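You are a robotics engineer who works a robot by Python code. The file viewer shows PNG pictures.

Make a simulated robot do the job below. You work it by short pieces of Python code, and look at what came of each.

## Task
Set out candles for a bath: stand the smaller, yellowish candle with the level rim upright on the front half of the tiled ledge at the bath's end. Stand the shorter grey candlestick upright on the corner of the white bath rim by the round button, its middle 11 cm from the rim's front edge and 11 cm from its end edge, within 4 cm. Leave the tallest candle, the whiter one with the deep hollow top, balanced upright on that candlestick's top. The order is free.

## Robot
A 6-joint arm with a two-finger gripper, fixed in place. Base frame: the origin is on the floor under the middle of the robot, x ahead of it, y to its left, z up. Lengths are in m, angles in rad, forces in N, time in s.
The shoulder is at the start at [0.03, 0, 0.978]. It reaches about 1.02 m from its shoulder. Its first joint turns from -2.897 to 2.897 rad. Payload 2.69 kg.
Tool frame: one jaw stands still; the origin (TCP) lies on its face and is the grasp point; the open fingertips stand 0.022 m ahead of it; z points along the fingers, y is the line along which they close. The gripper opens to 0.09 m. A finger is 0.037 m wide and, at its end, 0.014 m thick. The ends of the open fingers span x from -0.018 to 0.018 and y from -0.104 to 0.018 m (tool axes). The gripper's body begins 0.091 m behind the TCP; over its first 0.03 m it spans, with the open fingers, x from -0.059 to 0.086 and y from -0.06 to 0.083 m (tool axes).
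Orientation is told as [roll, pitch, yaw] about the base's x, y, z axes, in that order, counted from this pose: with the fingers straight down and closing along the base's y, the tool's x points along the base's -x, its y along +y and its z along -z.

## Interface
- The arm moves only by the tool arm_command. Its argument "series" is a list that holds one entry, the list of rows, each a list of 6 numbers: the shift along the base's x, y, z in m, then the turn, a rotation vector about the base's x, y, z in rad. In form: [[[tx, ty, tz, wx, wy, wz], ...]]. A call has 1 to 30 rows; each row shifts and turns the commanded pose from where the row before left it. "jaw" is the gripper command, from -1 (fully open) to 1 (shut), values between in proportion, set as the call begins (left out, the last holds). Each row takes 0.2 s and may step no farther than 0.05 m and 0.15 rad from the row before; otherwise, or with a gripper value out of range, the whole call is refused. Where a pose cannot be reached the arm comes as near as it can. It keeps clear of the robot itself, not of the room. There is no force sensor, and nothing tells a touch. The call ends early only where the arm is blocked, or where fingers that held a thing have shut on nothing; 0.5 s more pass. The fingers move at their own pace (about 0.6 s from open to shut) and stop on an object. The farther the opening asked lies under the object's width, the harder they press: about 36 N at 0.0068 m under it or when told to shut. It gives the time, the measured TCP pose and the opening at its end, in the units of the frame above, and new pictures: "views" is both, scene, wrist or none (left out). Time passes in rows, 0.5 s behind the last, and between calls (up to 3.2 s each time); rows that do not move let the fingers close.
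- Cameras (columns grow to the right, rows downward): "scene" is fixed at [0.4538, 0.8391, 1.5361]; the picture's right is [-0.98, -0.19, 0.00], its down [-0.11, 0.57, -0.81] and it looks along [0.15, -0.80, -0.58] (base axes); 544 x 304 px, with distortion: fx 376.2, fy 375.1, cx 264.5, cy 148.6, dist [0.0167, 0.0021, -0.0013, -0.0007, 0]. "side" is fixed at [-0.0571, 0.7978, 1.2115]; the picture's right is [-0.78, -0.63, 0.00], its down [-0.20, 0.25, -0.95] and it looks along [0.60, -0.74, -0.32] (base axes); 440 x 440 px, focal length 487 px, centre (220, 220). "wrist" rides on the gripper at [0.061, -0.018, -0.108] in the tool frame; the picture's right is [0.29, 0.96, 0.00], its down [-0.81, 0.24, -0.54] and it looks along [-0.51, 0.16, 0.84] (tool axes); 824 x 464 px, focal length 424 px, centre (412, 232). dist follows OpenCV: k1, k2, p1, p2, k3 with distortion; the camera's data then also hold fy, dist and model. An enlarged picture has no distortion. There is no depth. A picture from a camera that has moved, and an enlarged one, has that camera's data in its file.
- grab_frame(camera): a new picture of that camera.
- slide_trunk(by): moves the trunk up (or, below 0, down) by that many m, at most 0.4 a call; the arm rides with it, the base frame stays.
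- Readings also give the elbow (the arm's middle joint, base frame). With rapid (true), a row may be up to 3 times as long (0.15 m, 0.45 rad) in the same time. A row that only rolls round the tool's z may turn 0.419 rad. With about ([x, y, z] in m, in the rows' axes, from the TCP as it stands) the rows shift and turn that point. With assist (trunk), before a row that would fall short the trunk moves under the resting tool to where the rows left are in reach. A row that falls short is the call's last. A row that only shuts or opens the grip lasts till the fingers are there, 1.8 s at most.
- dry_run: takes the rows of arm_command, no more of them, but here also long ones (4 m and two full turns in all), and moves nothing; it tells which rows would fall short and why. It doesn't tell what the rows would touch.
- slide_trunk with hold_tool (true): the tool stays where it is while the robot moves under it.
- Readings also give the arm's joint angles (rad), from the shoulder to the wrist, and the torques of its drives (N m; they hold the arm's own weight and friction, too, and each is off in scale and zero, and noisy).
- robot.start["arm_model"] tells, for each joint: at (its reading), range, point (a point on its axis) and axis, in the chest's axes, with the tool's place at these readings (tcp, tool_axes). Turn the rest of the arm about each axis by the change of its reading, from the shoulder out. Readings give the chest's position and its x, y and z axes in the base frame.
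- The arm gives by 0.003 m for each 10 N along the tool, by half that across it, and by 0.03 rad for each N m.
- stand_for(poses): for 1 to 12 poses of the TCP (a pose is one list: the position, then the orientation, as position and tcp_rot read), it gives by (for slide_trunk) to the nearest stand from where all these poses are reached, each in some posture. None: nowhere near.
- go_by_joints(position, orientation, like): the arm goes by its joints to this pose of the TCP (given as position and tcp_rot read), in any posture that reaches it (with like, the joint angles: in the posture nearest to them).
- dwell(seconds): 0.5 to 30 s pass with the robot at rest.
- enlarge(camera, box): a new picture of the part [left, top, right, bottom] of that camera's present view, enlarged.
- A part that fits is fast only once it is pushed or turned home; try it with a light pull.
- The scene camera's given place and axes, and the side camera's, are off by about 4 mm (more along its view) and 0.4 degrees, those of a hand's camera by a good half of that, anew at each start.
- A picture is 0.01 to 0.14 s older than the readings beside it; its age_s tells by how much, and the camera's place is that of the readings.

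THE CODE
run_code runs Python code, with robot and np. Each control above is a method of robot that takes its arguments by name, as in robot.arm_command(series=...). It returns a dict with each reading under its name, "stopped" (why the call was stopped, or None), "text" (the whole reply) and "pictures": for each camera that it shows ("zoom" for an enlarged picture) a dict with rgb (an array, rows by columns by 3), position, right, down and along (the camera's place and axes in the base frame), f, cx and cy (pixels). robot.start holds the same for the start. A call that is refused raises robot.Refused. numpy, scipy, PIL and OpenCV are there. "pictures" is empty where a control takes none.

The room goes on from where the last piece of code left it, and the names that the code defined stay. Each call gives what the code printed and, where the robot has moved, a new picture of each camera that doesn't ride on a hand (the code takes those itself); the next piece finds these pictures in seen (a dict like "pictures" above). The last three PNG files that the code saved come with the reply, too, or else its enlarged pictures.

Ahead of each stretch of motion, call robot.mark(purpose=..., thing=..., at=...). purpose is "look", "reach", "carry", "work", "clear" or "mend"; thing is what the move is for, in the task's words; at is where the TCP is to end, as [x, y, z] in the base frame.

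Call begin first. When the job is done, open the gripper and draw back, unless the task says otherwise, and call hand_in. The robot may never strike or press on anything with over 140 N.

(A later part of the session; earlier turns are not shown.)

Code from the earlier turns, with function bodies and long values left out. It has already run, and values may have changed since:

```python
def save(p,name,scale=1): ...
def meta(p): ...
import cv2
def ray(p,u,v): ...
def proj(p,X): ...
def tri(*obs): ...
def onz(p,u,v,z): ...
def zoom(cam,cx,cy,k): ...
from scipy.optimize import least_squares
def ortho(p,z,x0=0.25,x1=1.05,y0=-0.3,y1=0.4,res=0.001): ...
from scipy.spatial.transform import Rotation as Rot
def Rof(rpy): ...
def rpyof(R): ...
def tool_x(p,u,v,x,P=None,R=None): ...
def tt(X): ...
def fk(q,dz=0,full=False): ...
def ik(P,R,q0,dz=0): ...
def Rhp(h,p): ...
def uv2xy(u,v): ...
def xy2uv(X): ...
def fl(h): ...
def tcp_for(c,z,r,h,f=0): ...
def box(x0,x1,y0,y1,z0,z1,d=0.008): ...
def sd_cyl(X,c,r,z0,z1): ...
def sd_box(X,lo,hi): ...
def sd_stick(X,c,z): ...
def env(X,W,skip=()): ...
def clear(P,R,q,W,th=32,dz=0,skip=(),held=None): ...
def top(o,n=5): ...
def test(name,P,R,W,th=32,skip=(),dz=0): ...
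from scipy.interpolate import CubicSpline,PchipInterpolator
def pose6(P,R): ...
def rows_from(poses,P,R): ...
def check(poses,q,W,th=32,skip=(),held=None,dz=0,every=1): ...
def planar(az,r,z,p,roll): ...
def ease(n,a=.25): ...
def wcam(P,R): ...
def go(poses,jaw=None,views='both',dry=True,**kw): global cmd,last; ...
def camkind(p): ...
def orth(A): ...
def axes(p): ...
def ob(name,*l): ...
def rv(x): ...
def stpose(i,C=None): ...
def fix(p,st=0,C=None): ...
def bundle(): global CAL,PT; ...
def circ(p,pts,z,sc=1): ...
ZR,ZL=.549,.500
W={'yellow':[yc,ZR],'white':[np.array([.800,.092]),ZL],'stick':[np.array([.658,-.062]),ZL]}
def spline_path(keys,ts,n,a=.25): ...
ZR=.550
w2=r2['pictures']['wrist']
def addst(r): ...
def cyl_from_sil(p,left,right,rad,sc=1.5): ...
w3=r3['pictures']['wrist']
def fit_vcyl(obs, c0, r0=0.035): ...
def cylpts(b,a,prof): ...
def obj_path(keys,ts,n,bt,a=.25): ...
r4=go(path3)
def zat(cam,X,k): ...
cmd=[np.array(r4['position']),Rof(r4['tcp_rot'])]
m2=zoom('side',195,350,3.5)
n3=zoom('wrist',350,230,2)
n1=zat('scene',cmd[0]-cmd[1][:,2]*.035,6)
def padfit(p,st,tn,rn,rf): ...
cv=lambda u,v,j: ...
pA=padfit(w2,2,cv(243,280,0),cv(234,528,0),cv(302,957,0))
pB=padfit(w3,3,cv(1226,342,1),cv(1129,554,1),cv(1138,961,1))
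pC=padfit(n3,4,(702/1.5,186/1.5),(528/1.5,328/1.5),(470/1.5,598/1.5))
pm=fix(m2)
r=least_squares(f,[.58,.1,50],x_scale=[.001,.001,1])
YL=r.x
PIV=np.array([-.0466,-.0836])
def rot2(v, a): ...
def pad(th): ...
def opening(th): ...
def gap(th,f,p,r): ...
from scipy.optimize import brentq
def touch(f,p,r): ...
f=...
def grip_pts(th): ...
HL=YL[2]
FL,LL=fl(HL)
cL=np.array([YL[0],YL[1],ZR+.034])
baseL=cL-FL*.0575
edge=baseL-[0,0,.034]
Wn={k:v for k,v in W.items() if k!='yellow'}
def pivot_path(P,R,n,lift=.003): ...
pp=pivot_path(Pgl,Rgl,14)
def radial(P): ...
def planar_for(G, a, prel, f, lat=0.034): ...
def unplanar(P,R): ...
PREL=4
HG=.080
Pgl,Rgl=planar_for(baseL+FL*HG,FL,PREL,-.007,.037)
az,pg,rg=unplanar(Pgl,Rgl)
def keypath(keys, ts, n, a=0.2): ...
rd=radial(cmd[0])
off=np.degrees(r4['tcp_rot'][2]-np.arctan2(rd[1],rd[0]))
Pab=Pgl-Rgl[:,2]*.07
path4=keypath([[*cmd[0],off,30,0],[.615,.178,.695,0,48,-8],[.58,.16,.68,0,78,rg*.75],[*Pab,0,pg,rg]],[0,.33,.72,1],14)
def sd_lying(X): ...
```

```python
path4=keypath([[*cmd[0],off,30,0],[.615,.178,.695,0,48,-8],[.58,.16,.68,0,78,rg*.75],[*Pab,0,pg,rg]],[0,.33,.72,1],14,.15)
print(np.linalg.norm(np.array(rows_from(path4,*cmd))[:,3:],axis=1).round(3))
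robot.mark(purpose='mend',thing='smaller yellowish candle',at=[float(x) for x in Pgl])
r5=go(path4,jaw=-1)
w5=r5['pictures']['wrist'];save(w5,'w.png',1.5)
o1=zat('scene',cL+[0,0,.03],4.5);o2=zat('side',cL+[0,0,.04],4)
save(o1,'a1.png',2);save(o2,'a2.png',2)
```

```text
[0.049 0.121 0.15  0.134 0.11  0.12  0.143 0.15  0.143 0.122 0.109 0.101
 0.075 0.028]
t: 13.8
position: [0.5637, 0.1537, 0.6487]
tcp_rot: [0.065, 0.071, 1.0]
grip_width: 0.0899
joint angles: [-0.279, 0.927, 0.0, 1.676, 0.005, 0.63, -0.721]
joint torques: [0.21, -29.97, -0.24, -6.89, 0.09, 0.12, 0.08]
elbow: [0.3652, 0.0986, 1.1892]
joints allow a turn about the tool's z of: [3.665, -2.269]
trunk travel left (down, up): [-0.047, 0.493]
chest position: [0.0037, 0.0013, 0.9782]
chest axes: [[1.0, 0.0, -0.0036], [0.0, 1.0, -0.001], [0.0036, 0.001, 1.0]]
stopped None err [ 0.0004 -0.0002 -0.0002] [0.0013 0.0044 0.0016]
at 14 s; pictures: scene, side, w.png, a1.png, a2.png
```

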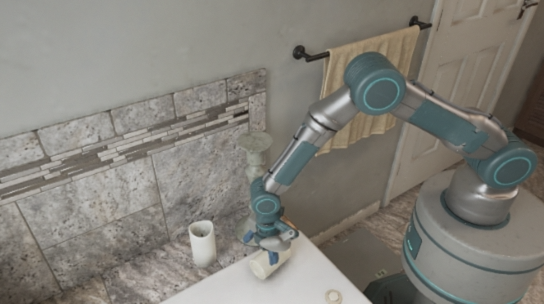

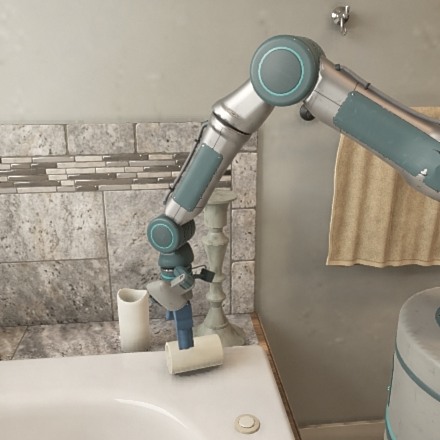

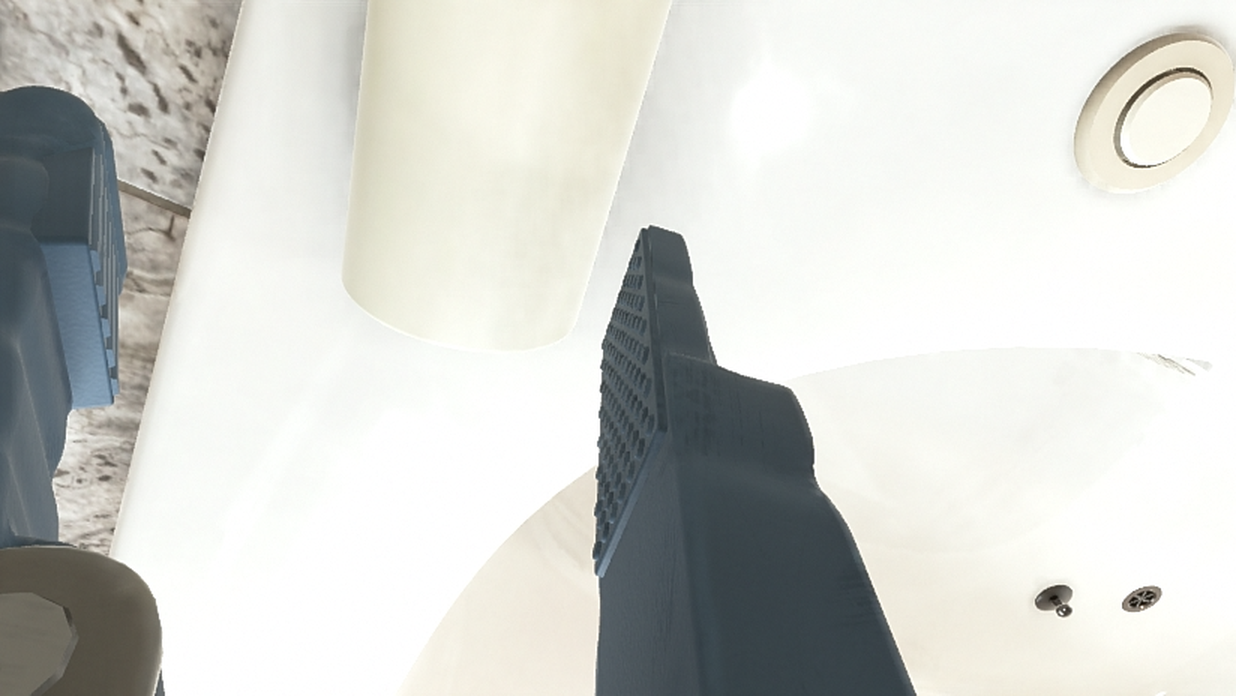

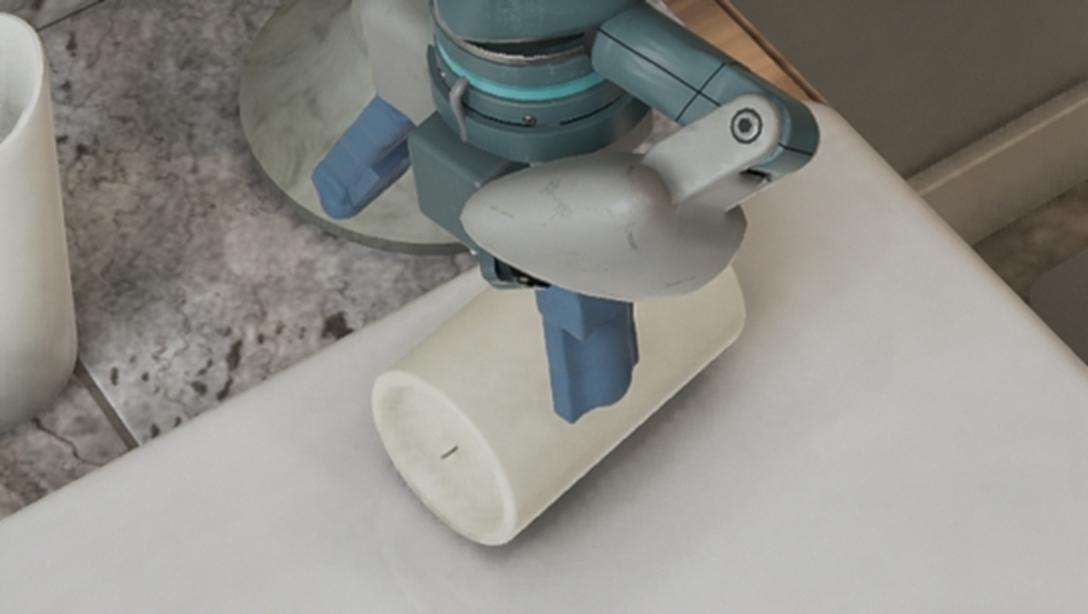

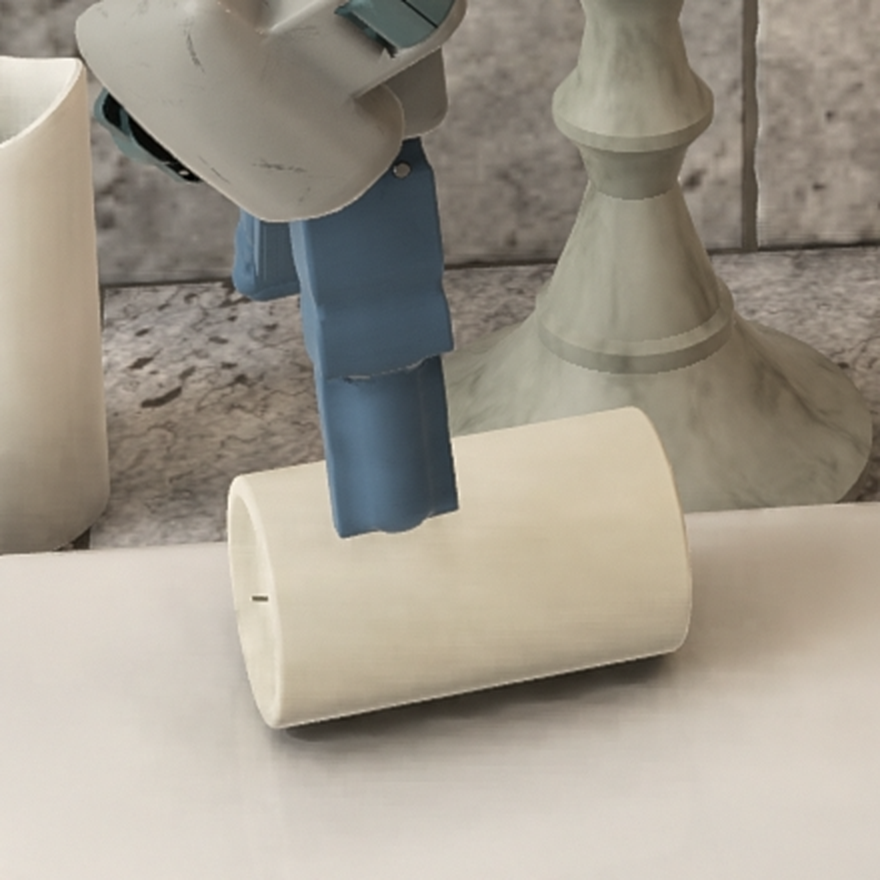

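```python
i5=addst(r5)
ob('T_tipn',(o2,458,511,2,i5));ob('T_tipf',(o1,573,422,2,i5),(o2,340,538,2,i5));ob('T_step',(o2,454,350,2,i5));ob('T_screw',(o2,402,170,2,i5))
ob('button',(w5,1169,121,1.5,i5))
ob('wick2',(o1,442,459,2,i5),(o2,252,598,2,i5))
import io,contextlib
with contextlib.redirect_stdout(io.StringIO()) as buf: bundle()
print('\n'.join(l for l in buf.getvalue().split('\n') if l[:4] in('cost','scen','side','wris','butt','wick','stop',' res','T_ti')))
c,a=cyl_from_sil(fix(w5,i5),[(367,0),(343,270)],[(672,0),(577,315)],.034);print(c,a,(c-cL)@LL,np.degrees(np.arctan(a[1]/a[0])))
print('wick lateral',(PT['wick2']-cL)@LL,(PT['wick2']-cL)@FL,tri((fix(n1),641/2,479/2),(fix(m2),257/2,498/2)))
```

```text
res wallblob side 0 [-0.2  6.9]
 res backfoot wrist 1 [-1.4  0.1]
cost 32.553895637819764 zl 0.49958713193234716 0.0014463031013641715
scene [-0.0023  0.0014 -0.0031  0.0019  0.0046  0.0068]
side [ 0.0004  0.0004  0.0003  0.0023 -0.0011  0.0022]
wrist [ 0.0014 -0.0006  0.0015 -0.0008  0.0005  0.0002]
T_tipf [-0.0159  0.0099  0.0215] [-0.0042  0.0182] [0.0003 0.0013 0.0007]
T_tipn [0.016  0.0099 0.0218] [ 0.0183 -0.0043] [0.0003 0.0013 0.0007]
button [0.3775 0.1861 0.5578] [ 0.3985 -0.1354] [0.0009 0.0012 0.0011]
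stop [ 0.6589 -0.0629  0.8955] [ 0.4215 -0.5104] [0.0012 0.002  0.0012]
wick2 [0.6071 0.1628 0.5854] [ 0.5445 -0.3142] [0.0012 0.0017 0.0016]
wickb [0.5252 0.0356 0.6574] [ 0.3966 -0.3462] [0.0009 0.0014 0.001 ]
wickt [0.5238 0.0349 0.6658] [ 0.395  -0.3457] [0.0008 0.0013 0.0009]
[0.55858867 0.08508532 0.58491531] [-0.54295875 -0.83898746  0.03599788] -0.0004650234638123854 57.09068925228
wick lateral 0.001260550233410148 0.05876650065386881 (array([0.6073, 0.1627, 0.5854]), [0.0001, 0.0001])
at 14 s; pictures: none, as the robot has not moved
```

```python
def line(P,R,n,a=.3,start=None):
    P_,R_=start or cmd;e=Rot.from_matrix(R@R_.T).as_rotvec()
    return [(P_+(P-P_)*t,rv(e*t)@R_) for t in ease(n,a)]
def jawfor(w): return float(1-2*w/.09)
Pg2,_=planar_for(baseL+FL*HG,FL,PREL,-.009,.035)
pth=line(Pgl,Rgl,6);pth[-1]=(Pg2,Rgl)
robot.mark(purpose='mend',thing='smaller yellowish candle',at=[float(x) for x in Pg2])
r6=go(pth);w6=r6['pictures']['wrist']
p1=zat('scene',cL+[0,0,.01],6);p2=zat('side',cL+[0,0,.01],5)
r7=go([(cmd[0],cmd[1])],jaw=jawfor(.0695));w7=r7['pictures']['wrist']
q1=zat('scene',cL+[0,0,.01],6);q2=zat('side',cL+[0,0,.01],5)
def pair(name,*ps,v=False,sc=1):
    a=(np.vstack if v else np.hstack)([p['rgb'] for p in ps]);save({'rgb':a},name,sc)
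pair('w.png',w6,w7,v=True,sc=1.5);pair('a1.png',p1,q1,v=True,sc=2);pair('a2.png',p2,q2,sc=2)
```

```text
t: 15.5
position: [0.558, 0.1502, 0.578]
tcp_rot: [0.064, 0.069, 0.999]
grip_width: 0.0899
joint angles: [-0.278, 1.066, 0.0, 1.637, 0.005, 0.529, -0.724]
joint torques: [0.42, -31.51, -0.2, -5.63, 0.13, -0.09, 0.08]
elbow: [0.3903, 0.104, 1.1399]
joints allow a turn about the tool's z of: [3.665, -2.269]
trunk travel left (down, up): [-0.047, 0.493]
chest position: [0.0037, 0.0013, 0.9783]
chest axes: [[1.0, 0.0, -0.0037], [0.0, 1.0, -0.0009], [0.0037, 0.0009, 1.0]]
stopped None err [-0.0007 -0.0009  0.0009] [0.0024 0.0025 0.0006]
t: 16.2
position: [0.5582, 0.15, 0.5783]
tcp_rot: [0.064, 0.07, 0.999]
grip_width: 0.0716
joint angles: [-0.276, 1.066, 0.0, 1.637, 0.002, 0.527, -0.723]
joint torques: [-0.3, -31.06, -0.29, -5.01, 0.22, 0.28, 0.09]
elbow: [0.3903, 0.104, 1.1399]
joints allow a turn about the tool's z of: [3.665, -2.269]
trunk travel left (down, up): [-0.047, 0.493]
chest position: [0.0038, 0.0013, 0.9782]
chest axes: [[1.0, 0.0, -0.0037], [0.0, 1.0, -0.0009], [0.0037, 0.0009, 1.0]]
stopped None err [-0.0005 -0.0011  0.0012] [0.0016 0.003  0.0006]
at 16 s; pictures: scene, side, w.png, a1.png, a2.png
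```

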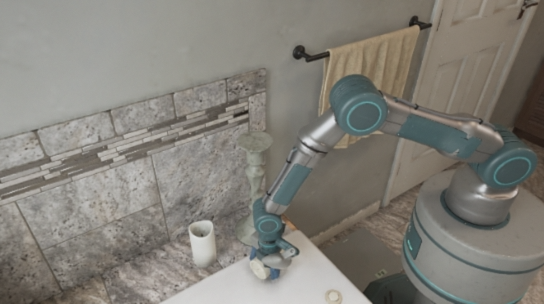

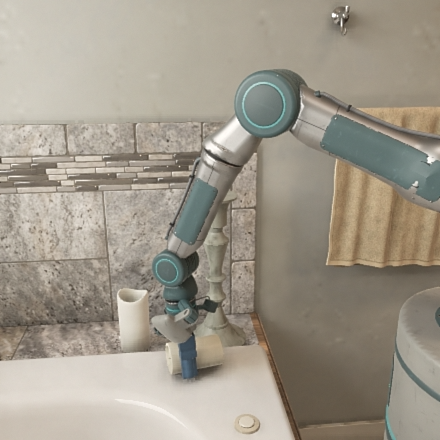

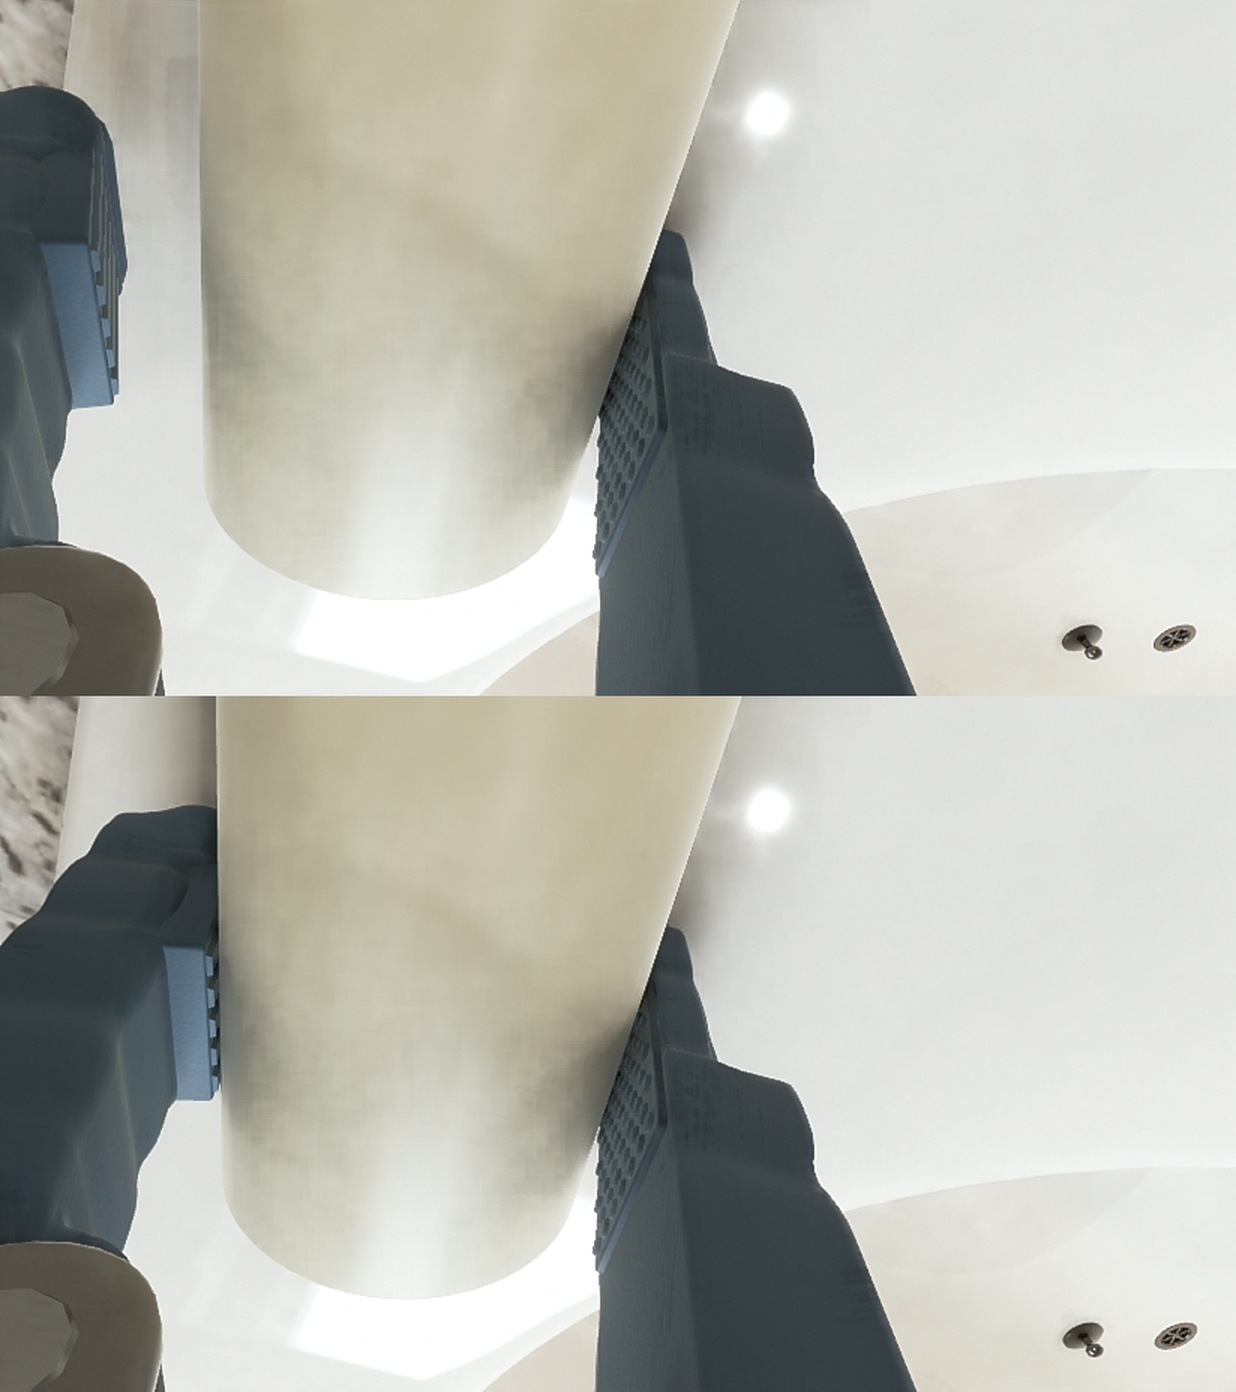

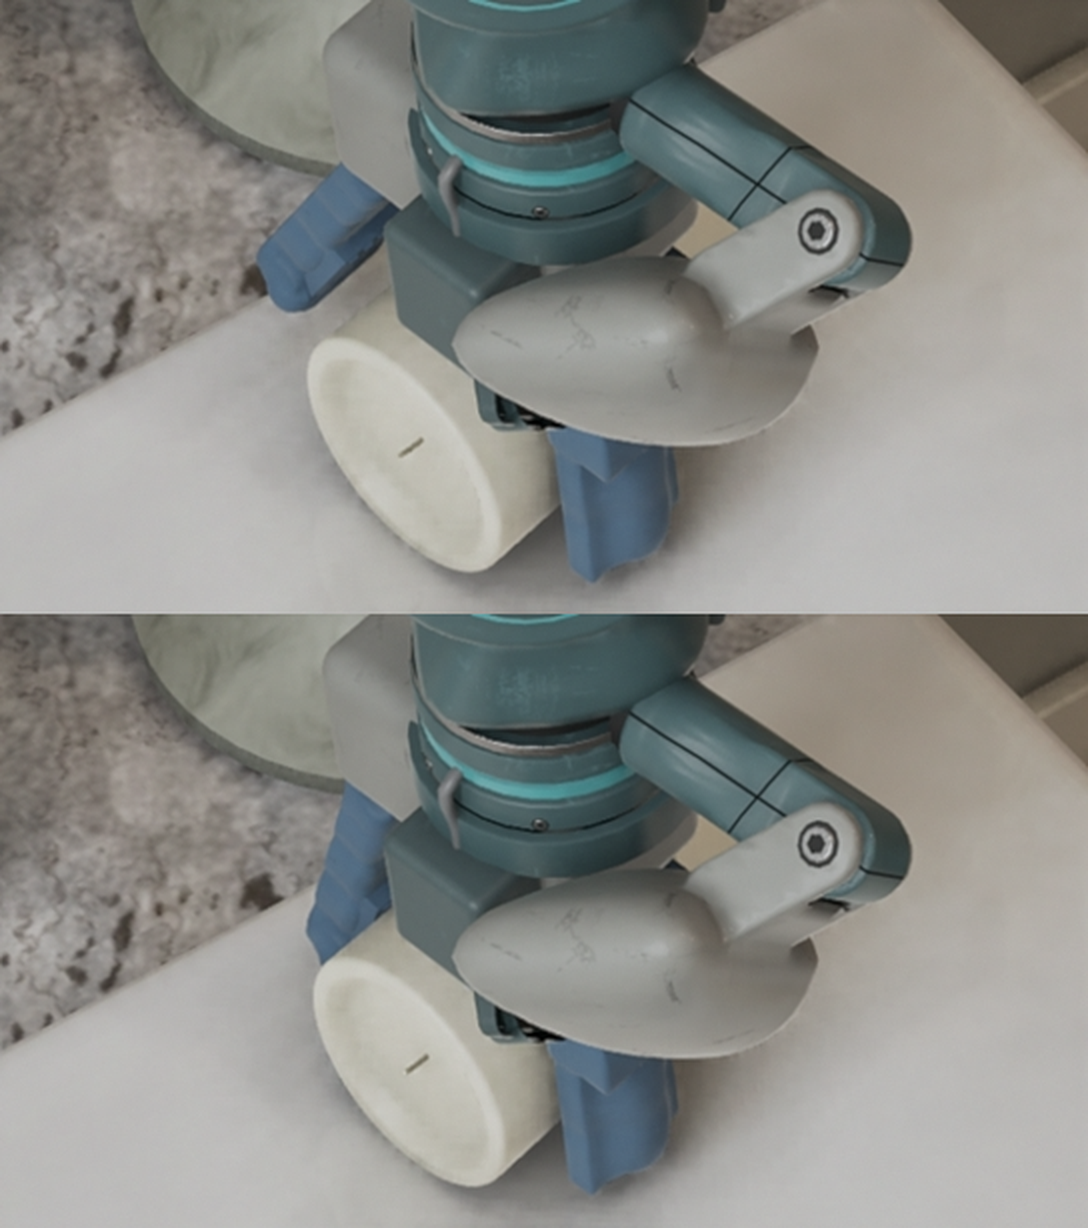

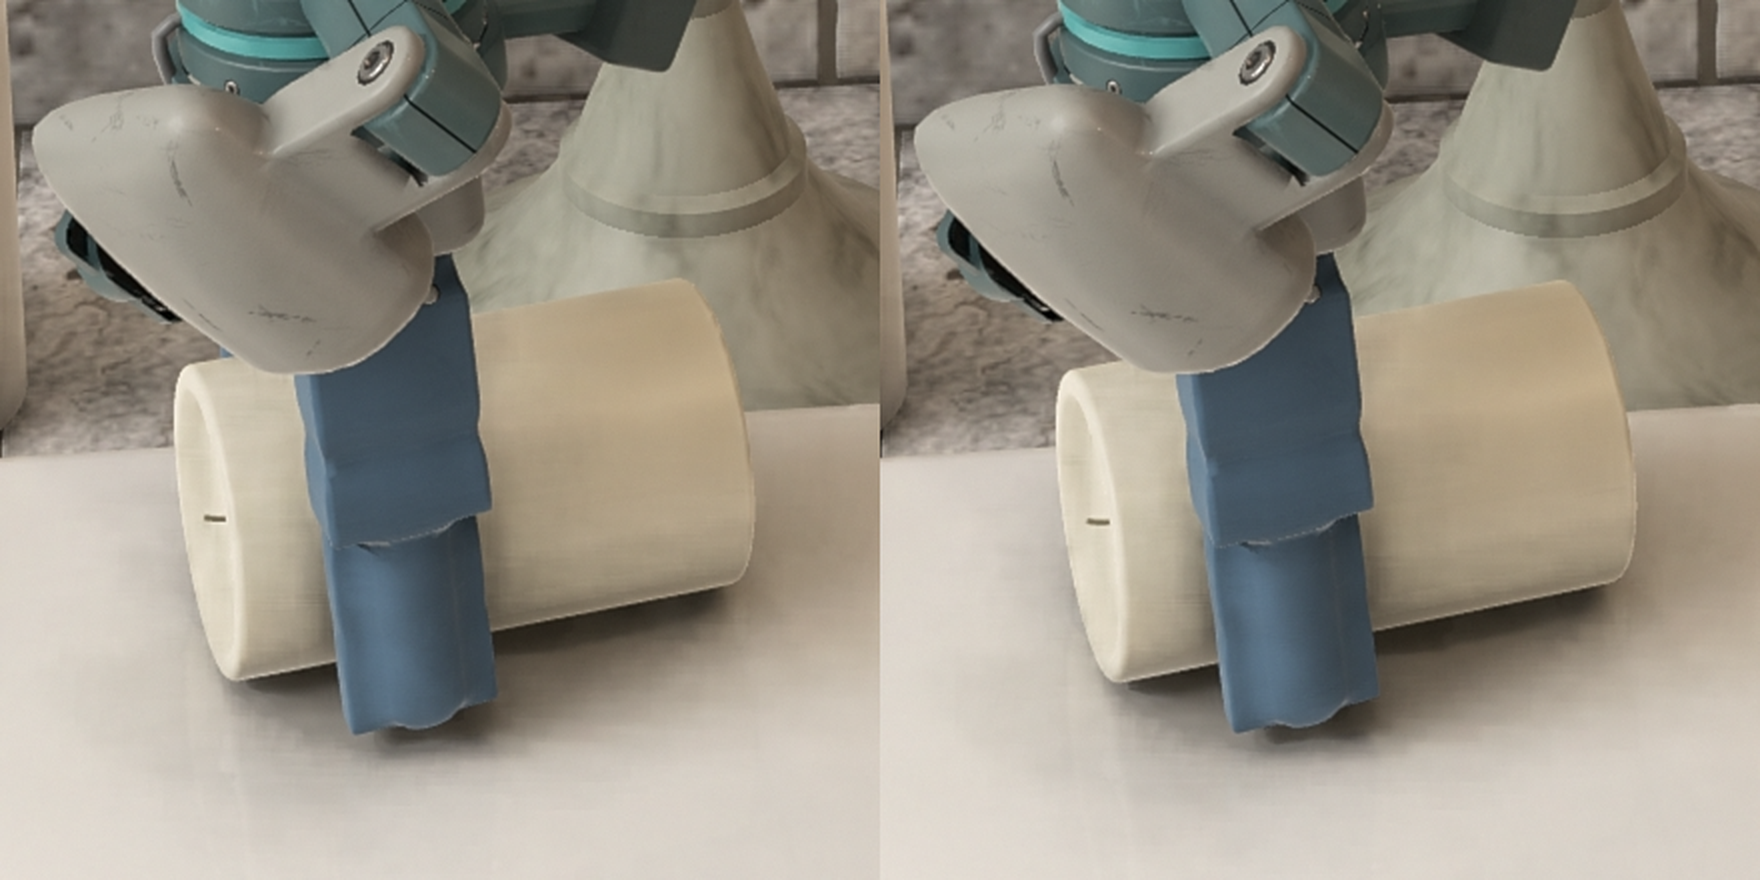

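```python
r8=robot.dwell(seconds=1.0);print(r8['text'])
w8=robot.grab_frame(camera='wrist')['pictures']['wrist']
pair('w.png',w7,w8,v=True,sc=1.5)
def edges(w,rows_,lo,hi):
    g=cv2.GaussianBlur(np.asarray(w['rgb']).astype(float),(0,0),.8);out=[]
    for r_ in rows_:
        d=np.linalg.norm(np.diff(g[r_,lo:hi],axis=0),axis=1);k=d[1:-1].argmax()+1
        out.append(round(lo+k+1+.5*(d[k-1]-d[k+1])/(d[k-1]-2*d[k]+d[k+1]),2))
    return out
for w in(w6,w7,w8): print(edges(w,[5,60],120,160),edges(w,[5,120],440,510))
```

```text
t: 17.2
position: [0.558, 0.1501, 0.5783]
tcp_rot: [0.064, 0.07, 1.001]
grip_width: 0.0716
joint angles: [-0.276, 1.066, 0.0, 1.637, 0.002, 0.527, -0.723]
joint torques: [-0.02, -30.46, -0.23, -5.19, 0.32, 0.39, 0.06]
elbow: [0.3903, 0.104, 1.1399]
trunk travel left (down, up): [-0.047, 0.493]
chest position: [0.0038, 0.0013, 0.9782]
chest axes: [[1.0, 0.0, -0.0037], [0.0, 1.0, -0.0009], [0.0037, 0.0009, 1.0]]
[np.float64(133.79), np.float64(134.06)] [np.float64(491.54), np.float64(452.14)]
[np.float64(143.97), np.float64(144.66)] [np.float64(493.11), np.float64(454.97)]
[np.float64(143.7), np.float64(143.97)] [np.float64(493.01), np.float64(454.94)]
at 17 s; pictures: scene, side, w.png
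```

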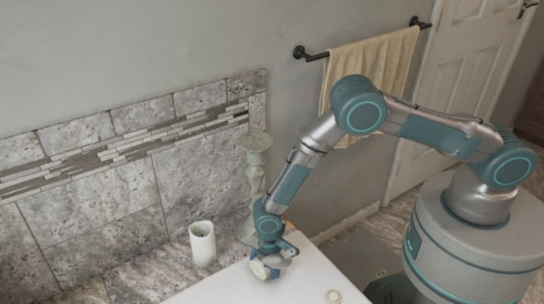

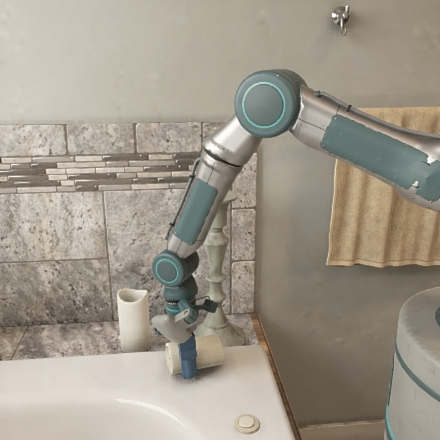

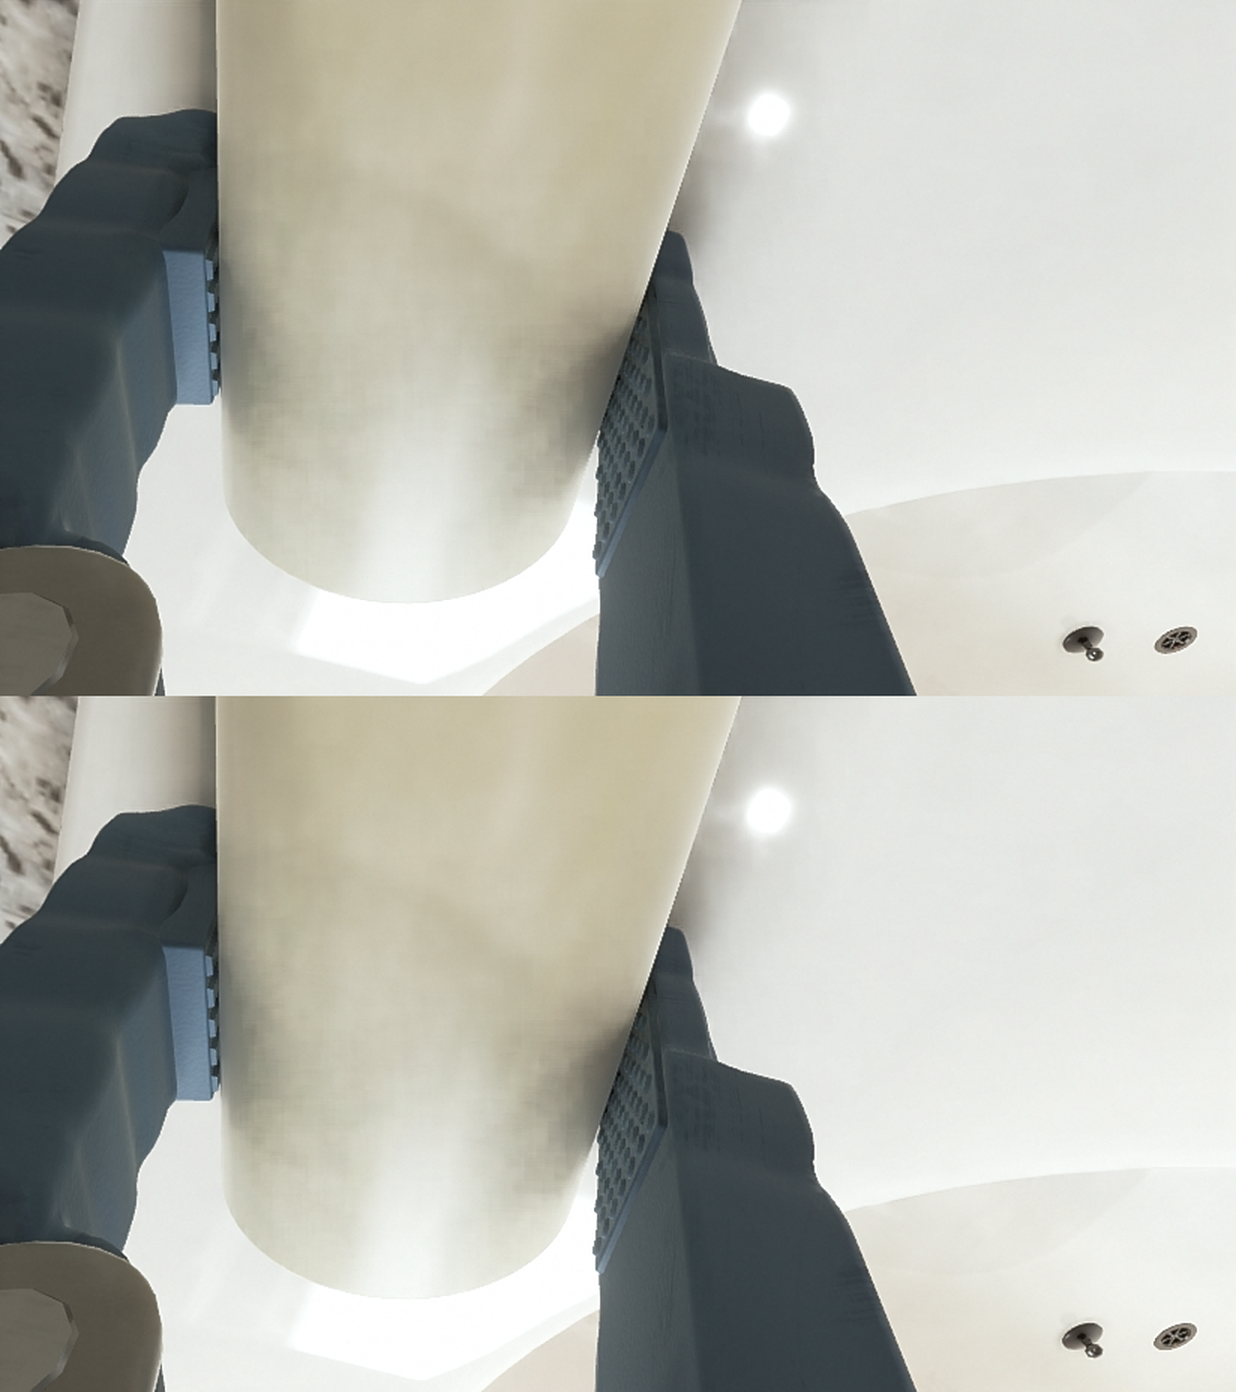

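```python
r8['pictures']={'wrist':w8};i8=addst(r8);Pc,Rc=stpose(i8)
c,a=cyl_from_sil(fix(w8,i8),[(215.5,8),(223,480)],[(739.5,8),(571,490)],.034);a=a*np.sign(a@FL);print(c,a)
wk=tri((fix(q1),406/2,(1072-614)/2),(fix(q2),(1087-880)/2,521/2));print(wk)
topc=c+a*((wk[0]-c)@a-.0013);basec=topc-a*.1145
yb=Rc.T@(basec-Pc);ya=Rc.T@a;print(basec,yb,ya,'axis at x=0',yb-ya*yb[0]/ya[0])
heldY=cylpts(yb,ya,[(.034,h) for h in np.linspace(0,.1145,12)])
az,pg,rg=unplanar(*cmd);print(az,pg,rg)
tgt=uv2xy(.515,-.325);PE=9.5
Pe=np.r_[tgt,.63]
for _ in range(5):
    rd=radial(Pe);HE=np.degrees(np.arctan2(rd[1],rd[0]));Re=Rhp(HE,PE);Pe[:2]=tgt-(Re@yb)[:2]
path5=[]
low0=(heldY@cmd[1].T+cmd[0])[:,2].min();print('low0',low0)
for t in ease(16,.15):
    P=cmd[0]+(Pe-cmd[0])*t;rd=radial(P);R=Rhp(np.degrees(np.arctan2(rd[1],rd[0])),pg+(PE-pg)*t)@rv([0,0,np.radians(rg*(1-t))])
    P[2]=low0+.006*min(1,5*t)-(heldY@R.T)[:,2].min();path5.append((P,R))
check(path5,r8['joint angles'],Wn,20,held=heldY)
print([(R@ya).round(2).tolist() for P,R in path5[::3]],np.linalg.norm(np.array(rows_from(path5,*cmd))[:,3:],axis=1).max())
print(robot.dry_run(series=[rows_from(path5,*cmd)])['text'])
```

```text
[0.55500156 0.08264552 0.58199283] [ 0.541272    0.8401789  -0.03352669]
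(array([0.6059, 0.1634, 0.5855]), [0.0001, 0.0001])
[0.54389495 0.06540549 0.58268078] [ 0.07903594 -0.03381707 -0.00101486] [-9.99331999e-01 -1.76612725e-04 -3.65448414e-02] axis at x=0 [ 0.         -0.03383103 -0.00390515]
15.980849063112611 95.28870398132881 -41.08660793171973
low0 0.5438918368987722
0 [0.559 0.152 0.576] [-0.28  1.07  1.64  0.    0.49 -0.7 ] 0.0 [('held-rim', -0.005), ('fixed-rim', 0.003), ('moving-rim', 0.007)]
1 [0.561 0.153 0.58 ] [-0.28  1.04  1.71  0.    0.38 -0.67] 0.0 [('held-rim', -0.004), ('fixed-rim', 0.007), ('moving-rim', 0.014)]
2 [0.564 0.154 0.586] [-0.28  1.01  1.79  0.    0.23 -0.62] 0.0 [('held-rim', -0.002), ('fixed-rim', 0.011), ('moving-rim', 0.023)]
3 [0.567 0.155 0.593] [-0.28  0.98  1.87  0.01  0.07 -0.57] 0.0 [('held-rim', -0.0), ('fixed-rim', 0.016), ('moving-rim', 0.032)]
4 [0.57  0.157 0.598] [-0.28  0.96  1.93 -0.01 -0.09 -0.51] 0.0 [('held-rim', -0.0), ('fixed-rim', 0.019), ('moving-rim', 0.039)]
5 [0.573 0.158 0.604] [-0.28  0.96  1.99 -0.   -0.25 -0.46] 0.0 [('held-rim', -0.0), ('fixed-rim', 0.023), ('moving-rim', 0.046)]
6 [0.575 0.16  0.609] [-0.28  0.96  2.05 -0.   -0.41 -0.41] 0.0 [('held-rim', -0.0), ('fixed-rim', 0.028), ('held-ledge', 0.05)]
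7 [0.578 0.161 0.614] [-0.28  0.97  2.09 -0.   -0.58 -0.36] 0.0 [('held-rim', -0.0), ('fixed-rim', 0.032), ('held-ledge', 0.05)]
8 [0.581 0.162 0.619] [-0.29  1.    2.12 -0.   -0.74 -0.31] 0.0 [('held-rim', -0.0), ('fixed-rim', 0.037), ('held-ledge', 0.05)]
9 [0.584 0.164 0.623] [-0.29  1.03  2.14 -0.   -0.9  -0.26] 0.0 [('held-rim', -0.0), ('fixed-rim', 0.042), ('held-ledge', 0.05)]
10 [0.587 0.165 0.627] [-0.29  1.07  2.15 -0.   -1.06 -0.2 ] 0.0 [('held-rim', -0.0), ('fixed-rim', 0.046), ('held-ledge', 0.05)]
11 [0.589 0.167 0.629] [-0.29  1.13  2.15 -0.   -1.21 -0.15] 0.0 [('held-rim', -0.0), ('fixed-rim', 0.05), ('held-ledge', 0.05)]
12 [0.592 0.168 0.631] [-0.29  1.18  2.13 -0.   -1.36 -0.1 ] 0.0 [('held-rim', -0.0), ('cam-rim', 0.04), ('cam2-rim', 0.046)]
13 [0.595 0.169 0.632] [-0.29  1.24  2.1  -0.   -1.5  -0.05] 0.0 [('held-rim', -0.0), ('cam-rim', 0.026), ('cam2-rim', 0.034)]
14 [0.597 0.17  0.632] [-0.29  1.29  2.07 -0.   -1.59 -0.01] 0.0 [('held-rim', -0.0), ('cam-rim', 0.016), ('cam2-rim', 0.025)]
15 [0.598 0.171 0.632] [-0.29  1.31  2.05 -0.   -1.62 -0.  ] 0.0 [('held-rim', -0.0), ('cam-rim', 0.012), ('cam2-rim', 0.022)]
[[0.56, 0.83, -0.01], [0.63, 0.74, 0.23], [0.62, 0.6, 0.51], [0.5, 0.41, 0.76], [0.29, 0.19, 0.94], [0.12, 0.04, 0.99]] 0.11867170842284128
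every row is in reach
at 17 s; pictures: scene, side
```

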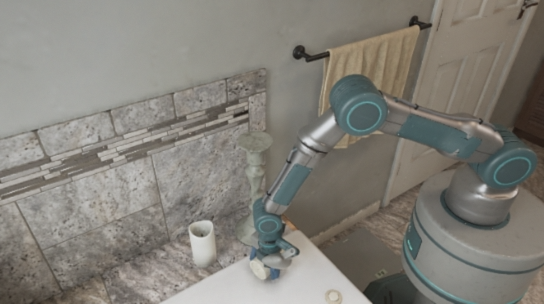

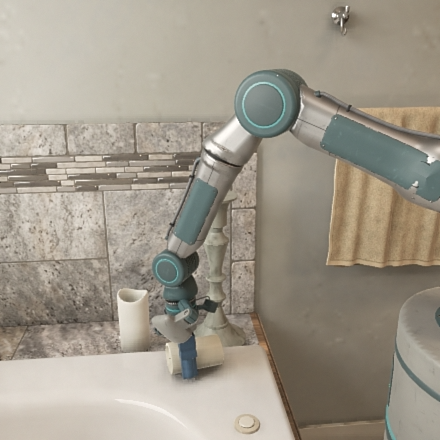

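```python
basec[2]=ZR+.0343;a=fl(57.1)[0]
yb=Rc.T@(basec-Pc);ya=Rc.T@a
heldY=cylpts(yb,ya,[(.034,h) for h in np.linspace(0,.1145,12)])
low0=(heldY@cmd[1].T+cmd[0])[:,2].min();print('low0',low0,yb,ya)
path5=[]
for t in ease(15,.15):
    P=cmd[0]+(Pe-cmd[0])*t;rd=radial(P);R=Rhp(np.degrees(np.arctan2(rd[1],rd[0])),pg+(PE-pg)*t)@rv([0,0,np.radians(rg*(1-t))])
    P[2]=low0+.004*min(1,6*t)-(heldY@R.T)[:,2].min();path5.append((P,R))
check(path5,r8['joint angles'],Wn,20,held=heldY,every=7)
robot.mark(purpose='mend',thing='smaller yellowish candle',at=[float(x) for x in path5[-1][0]])
r9=go(path5,jaw=jawfor(.066))
w9=r9['pictures']['wrist'];pair('w.png',w8,w9,v=True,sc=1.5)
X=np.r_[tgt,.61]-radial(Pe)*.04
s1=zat('scene',X,4.5);s2=zat('side',X,4)
save(s1,'a1.png',2);save(s2,'a2.png',2)
```

```text
low0 0.5492941373746921 [ 0.07914919 -0.03371376 -0.00262681] [-9.97541269e-01  6.53035139e-05 -7.00814663e-02]
0 [0.56  0.152 0.579] [-0.28  1.06  1.65  0.    0.49 -0.7 ] 0.0 [('held-rim', -0.0), ('fixed-rim', 0.006), ('moving-rim', 0.009)]
7 [0.58  0.162 0.618] [-0.29  0.98  2.11 -0.   -0.66 -0.33] 0.0 [('held-rim', 0.003), ('fixed-rim', 0.036), ('held-ledge', 0.053)]
14 [0.598 0.171 0.634] [-0.29  1.3   2.06 -0.   -1.62 -0.  ] 0.0 [('held-rim', 0.003), ('cam-rim', 0.014), ('cam2-rim', 0.024)]
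t: 20.7
position: [0.5972, 0.1699, 0.6342]
tcp_rot: [0.015, -1.405, 0.281]
grip_width: 0.0695
joint angles: [-0.29, 1.297, 0.0, 2.073, -0.007, -1.634, 0.0]
joint torques: [0.18, -30.35, -0.22, -1.66, 0.24, -2.78, -0.18]
elbow: [0.4126, 0.1155, 1.0491]
joints allow a turn about the tool's z of: [2.967, -2.967]
trunk travel left (down, up): [-0.047, 0.493]
chest position: [0.0036, 0.0013, 0.9782]
chest axes: [[1.0, 0.0, -0.0036], [0.0, 1.0, -0.0009], [0.0036, 0.0009, 1.0]]
stopped None err [-0.0005 -0.0009  0.    ] [0.0024 0.0007 0.0031]
at 21 s; pictures: scene, side, w.png, a1.png, a2.png
```

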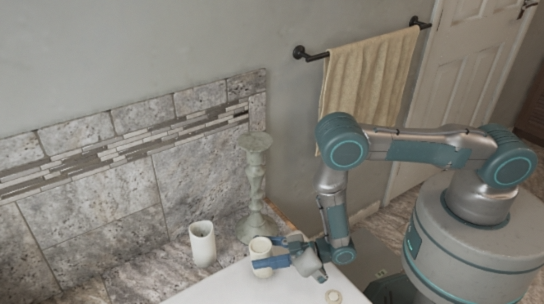

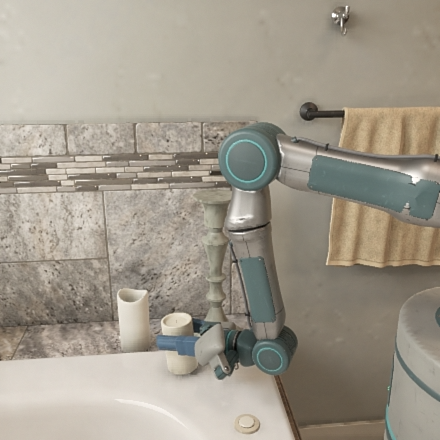

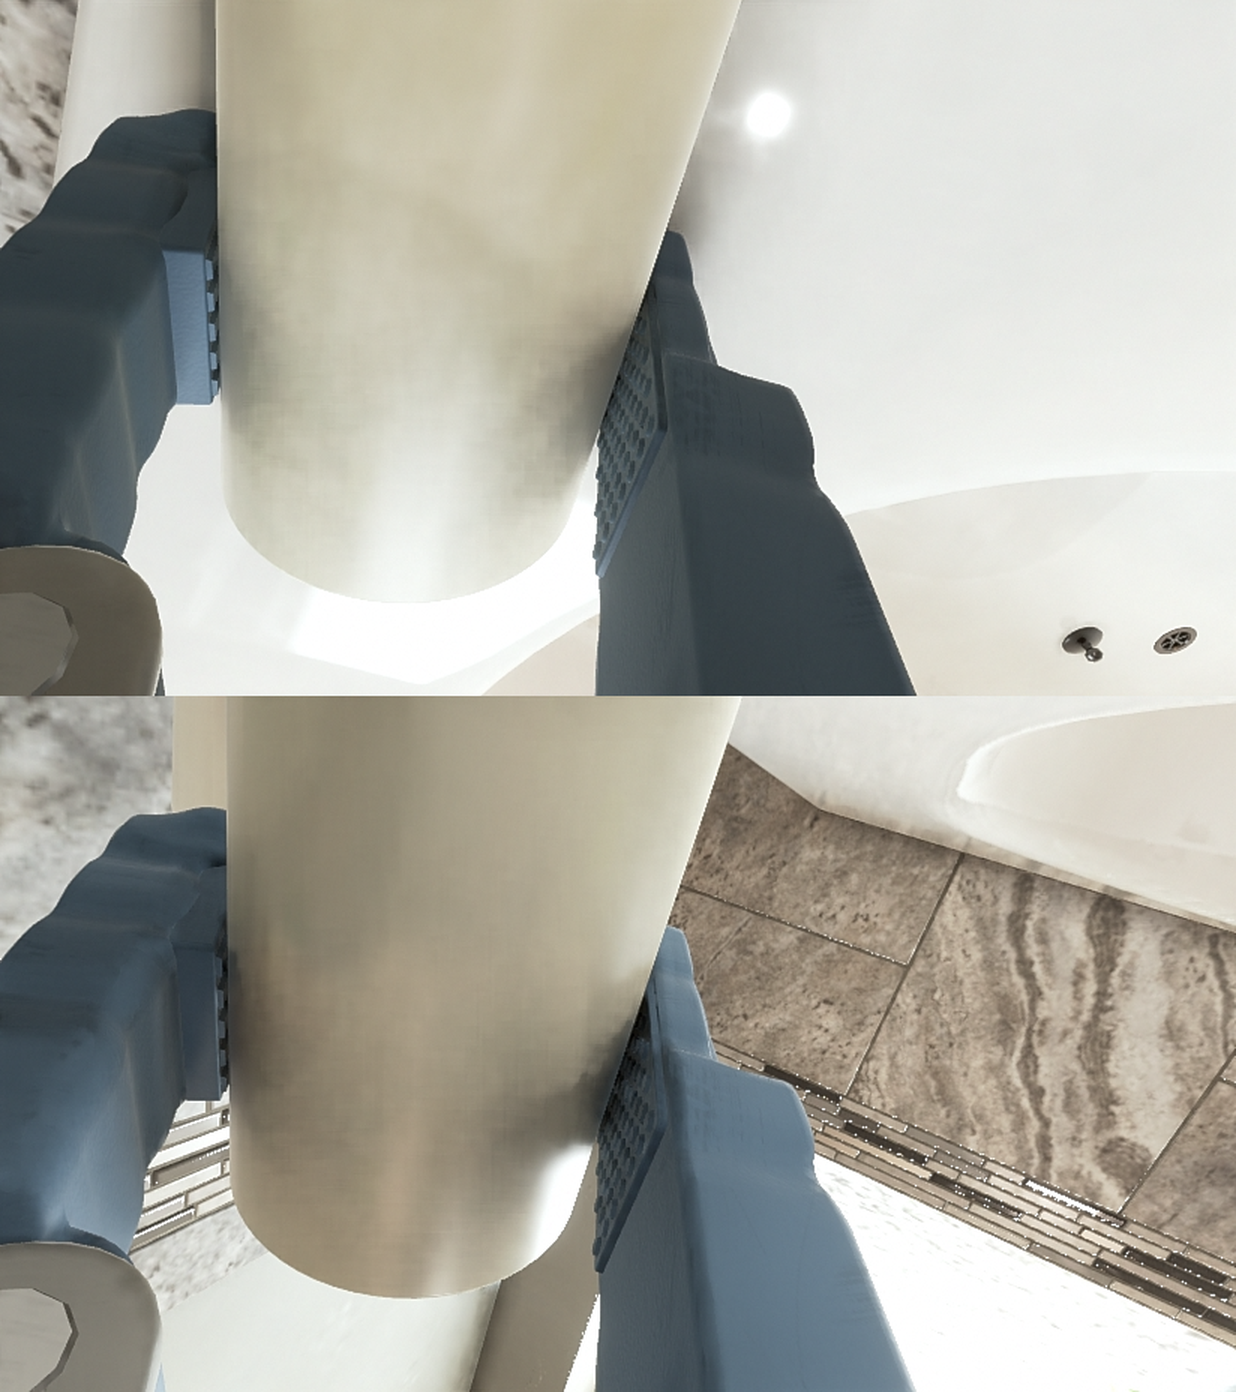

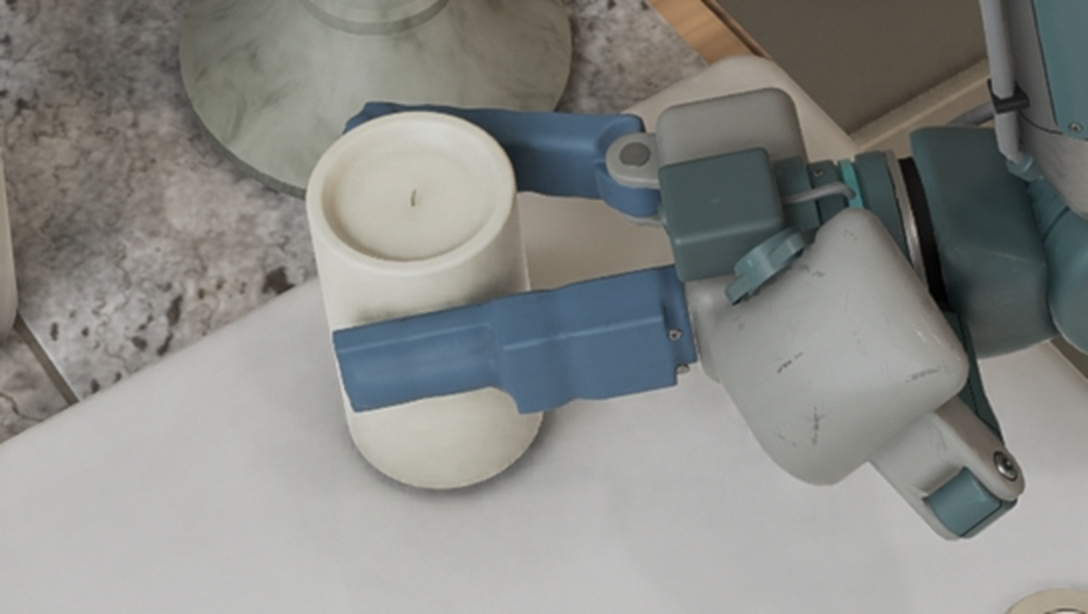

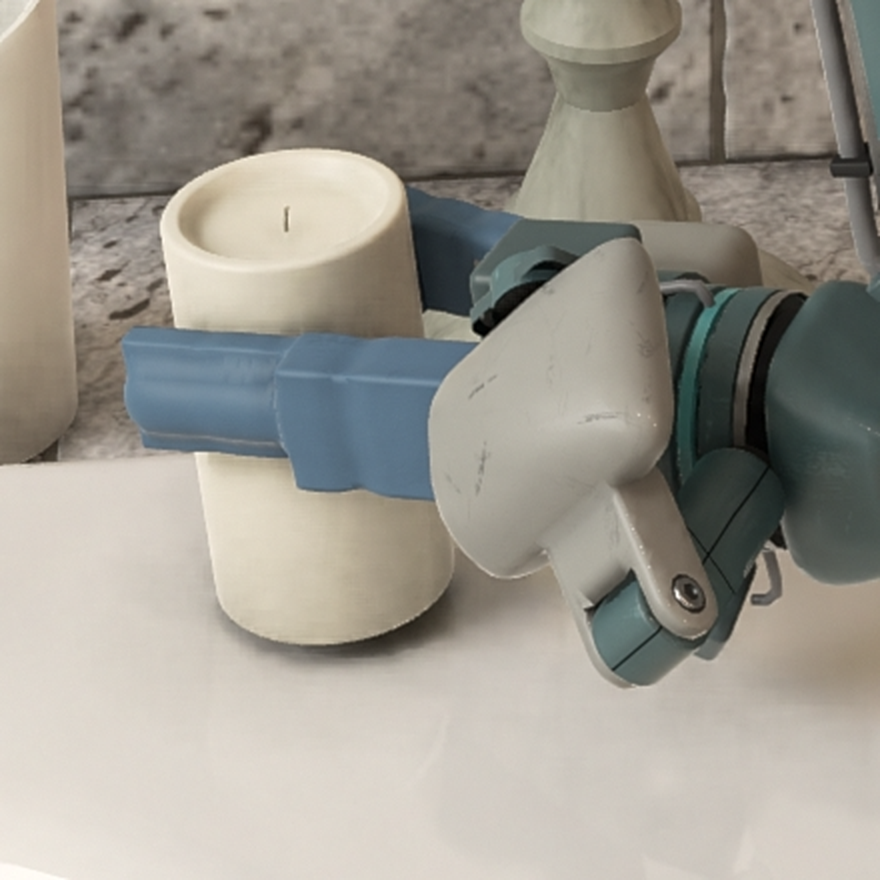

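```python
i9=addst(r9);Pc,Rc=stpose(i9)
def auto_line(w,p0,p1,half=5,n=25):
    g=cv2.GaussianBlur(np.asarray(w['rgb']).astype(float),(0,0),.8);pts=[]
    for t in np.linspace(0,1,n):
        u,v=(np.array(p0)*(1-t)+np.array(p1)*t)/1.5;r_=int(v);lo=int(u)-half
        d=np.linalg.norm(np.diff(g[r_,lo:lo+2*half+2],axis=0),axis=1);k=d[1:-1].argmax()+1
        pts.append((lo+k+1+np.clip(.5*(d[k-1]-d[k+1])/(d[k-1]-2*d[k]+d[k+1]-1e-9),-1,1),r_+.5))
    pts=np.array(pts);r=least_squares(lambda a:a[0]*pts[:,1]+a[1]-pts[:,0],np.polyfit(pts[:,1],pts[:,0],1),loss='soft_l1',f_scale=.3)
    return [(1.5*(r.x[0]*v+r.x[1]),1.5*v) for v in(pts[0,1],pts[-1,1])]
def in_tool(w,st,l,r_,rad=.034):
    P,R=stpose(st);c,a=cyl_from_sil(fix(w,st),auto_line(w,*l),auto_line(w,*r_),rad);c=R.T@(c-P);a=R.T@a;a=-a*np.sign(a[0])
    return (c-a*c[0]/a[0]).round(4),a.round(4)
print(in_tool(w8,i8,[(216,3),(222,450)],[(741,3),(670,215)]))
print(in_tool(w9,i9,[(227,3),(230,450)],[(741,3),(670,215)]))
print('first',in_tool(w2,2,[(298,3),(210,360)],[(690,3),(580,430)]),in_tool(w3,3,[(333,3),(250,360)],[(701,3),(650,220)]))
wb=tri((fix(s1),413/2,206/2),(fix(s2),286/2,232/2));print(wb,Rc@ya, 'low edge',wb[0][2]-.1074*(Rc@ya)[2]-.032*np.hypot(*(Rc@ya)[:2]))
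FE,LE=fl(HE);yc2=(Pc+Rc@yb)[:2]
for p,h,f in((38,.069,-.016),(38,.069,-.012),(35,.072,-.016)):
    P=tcp_for(yc2,ZR+h,.0355,HE,f);R=Rhp(HE,p);Wt=dict(Wn);Wt['yellow']=[yc2,ZR]
    q,e=ik(P,R,r9['joint angles']);print(p,h,f,top(clear(P,R,q,Wt,32)),gap(32.1,f,p,.034),touch(f,p,.034))
```

```text
(array([ 0.    , -0.033 , -0.0058]), array([-0.9975,  0.0136, -0.0691]))
(array([ 0.    , -0.0327, -0.0042]), array([-0.997 ,  0.0116, -0.0759]))
first (array([ 0.    , -0.0359,  0.0067]), array([-0.87  , -0.0053, -0.493 ])) (array([ 0.    , -0.0322,  0.0135]), array([-0.8635,  0.0049, -0.5043]))
(array([0.6018, 0.1389, 0.6628]), [0.0, 0.0]) [0.0920454  0.02554161 0.99542718] low edge 0.552834370521802
38 0.069 -0.016 [('moving-yellow', -0.001), ('fixed-yellow', 0.002), ('body-yellow', 0.023), ('fixed-rim', 0.041), ('moving-rim', 0.048)] 0.004295374551793622 (27.4, np.float64(0.0831))
38 0.069 -0.012 [('moving-yellow', -0.0), ('fixed-yellow', 0.002), ('body-yellow', 0.026), ('fixed-rim', 0.041), ('moving-rim', 0.048)] 0.004581108309411636 (27.3, np.float64(0.0829))
35 0.072 -0.016 [('moving-yellow', -0.0), ('fixed-yellow', 0.002), ('body-yellow', 0.025), ('fixed-rim', 0.044), ('moving-rim', 0.051)] 0.004356982466883846 (27.4, np.float64(0.0831))
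at 21 s; pictures: none, as the robot has not moved
```

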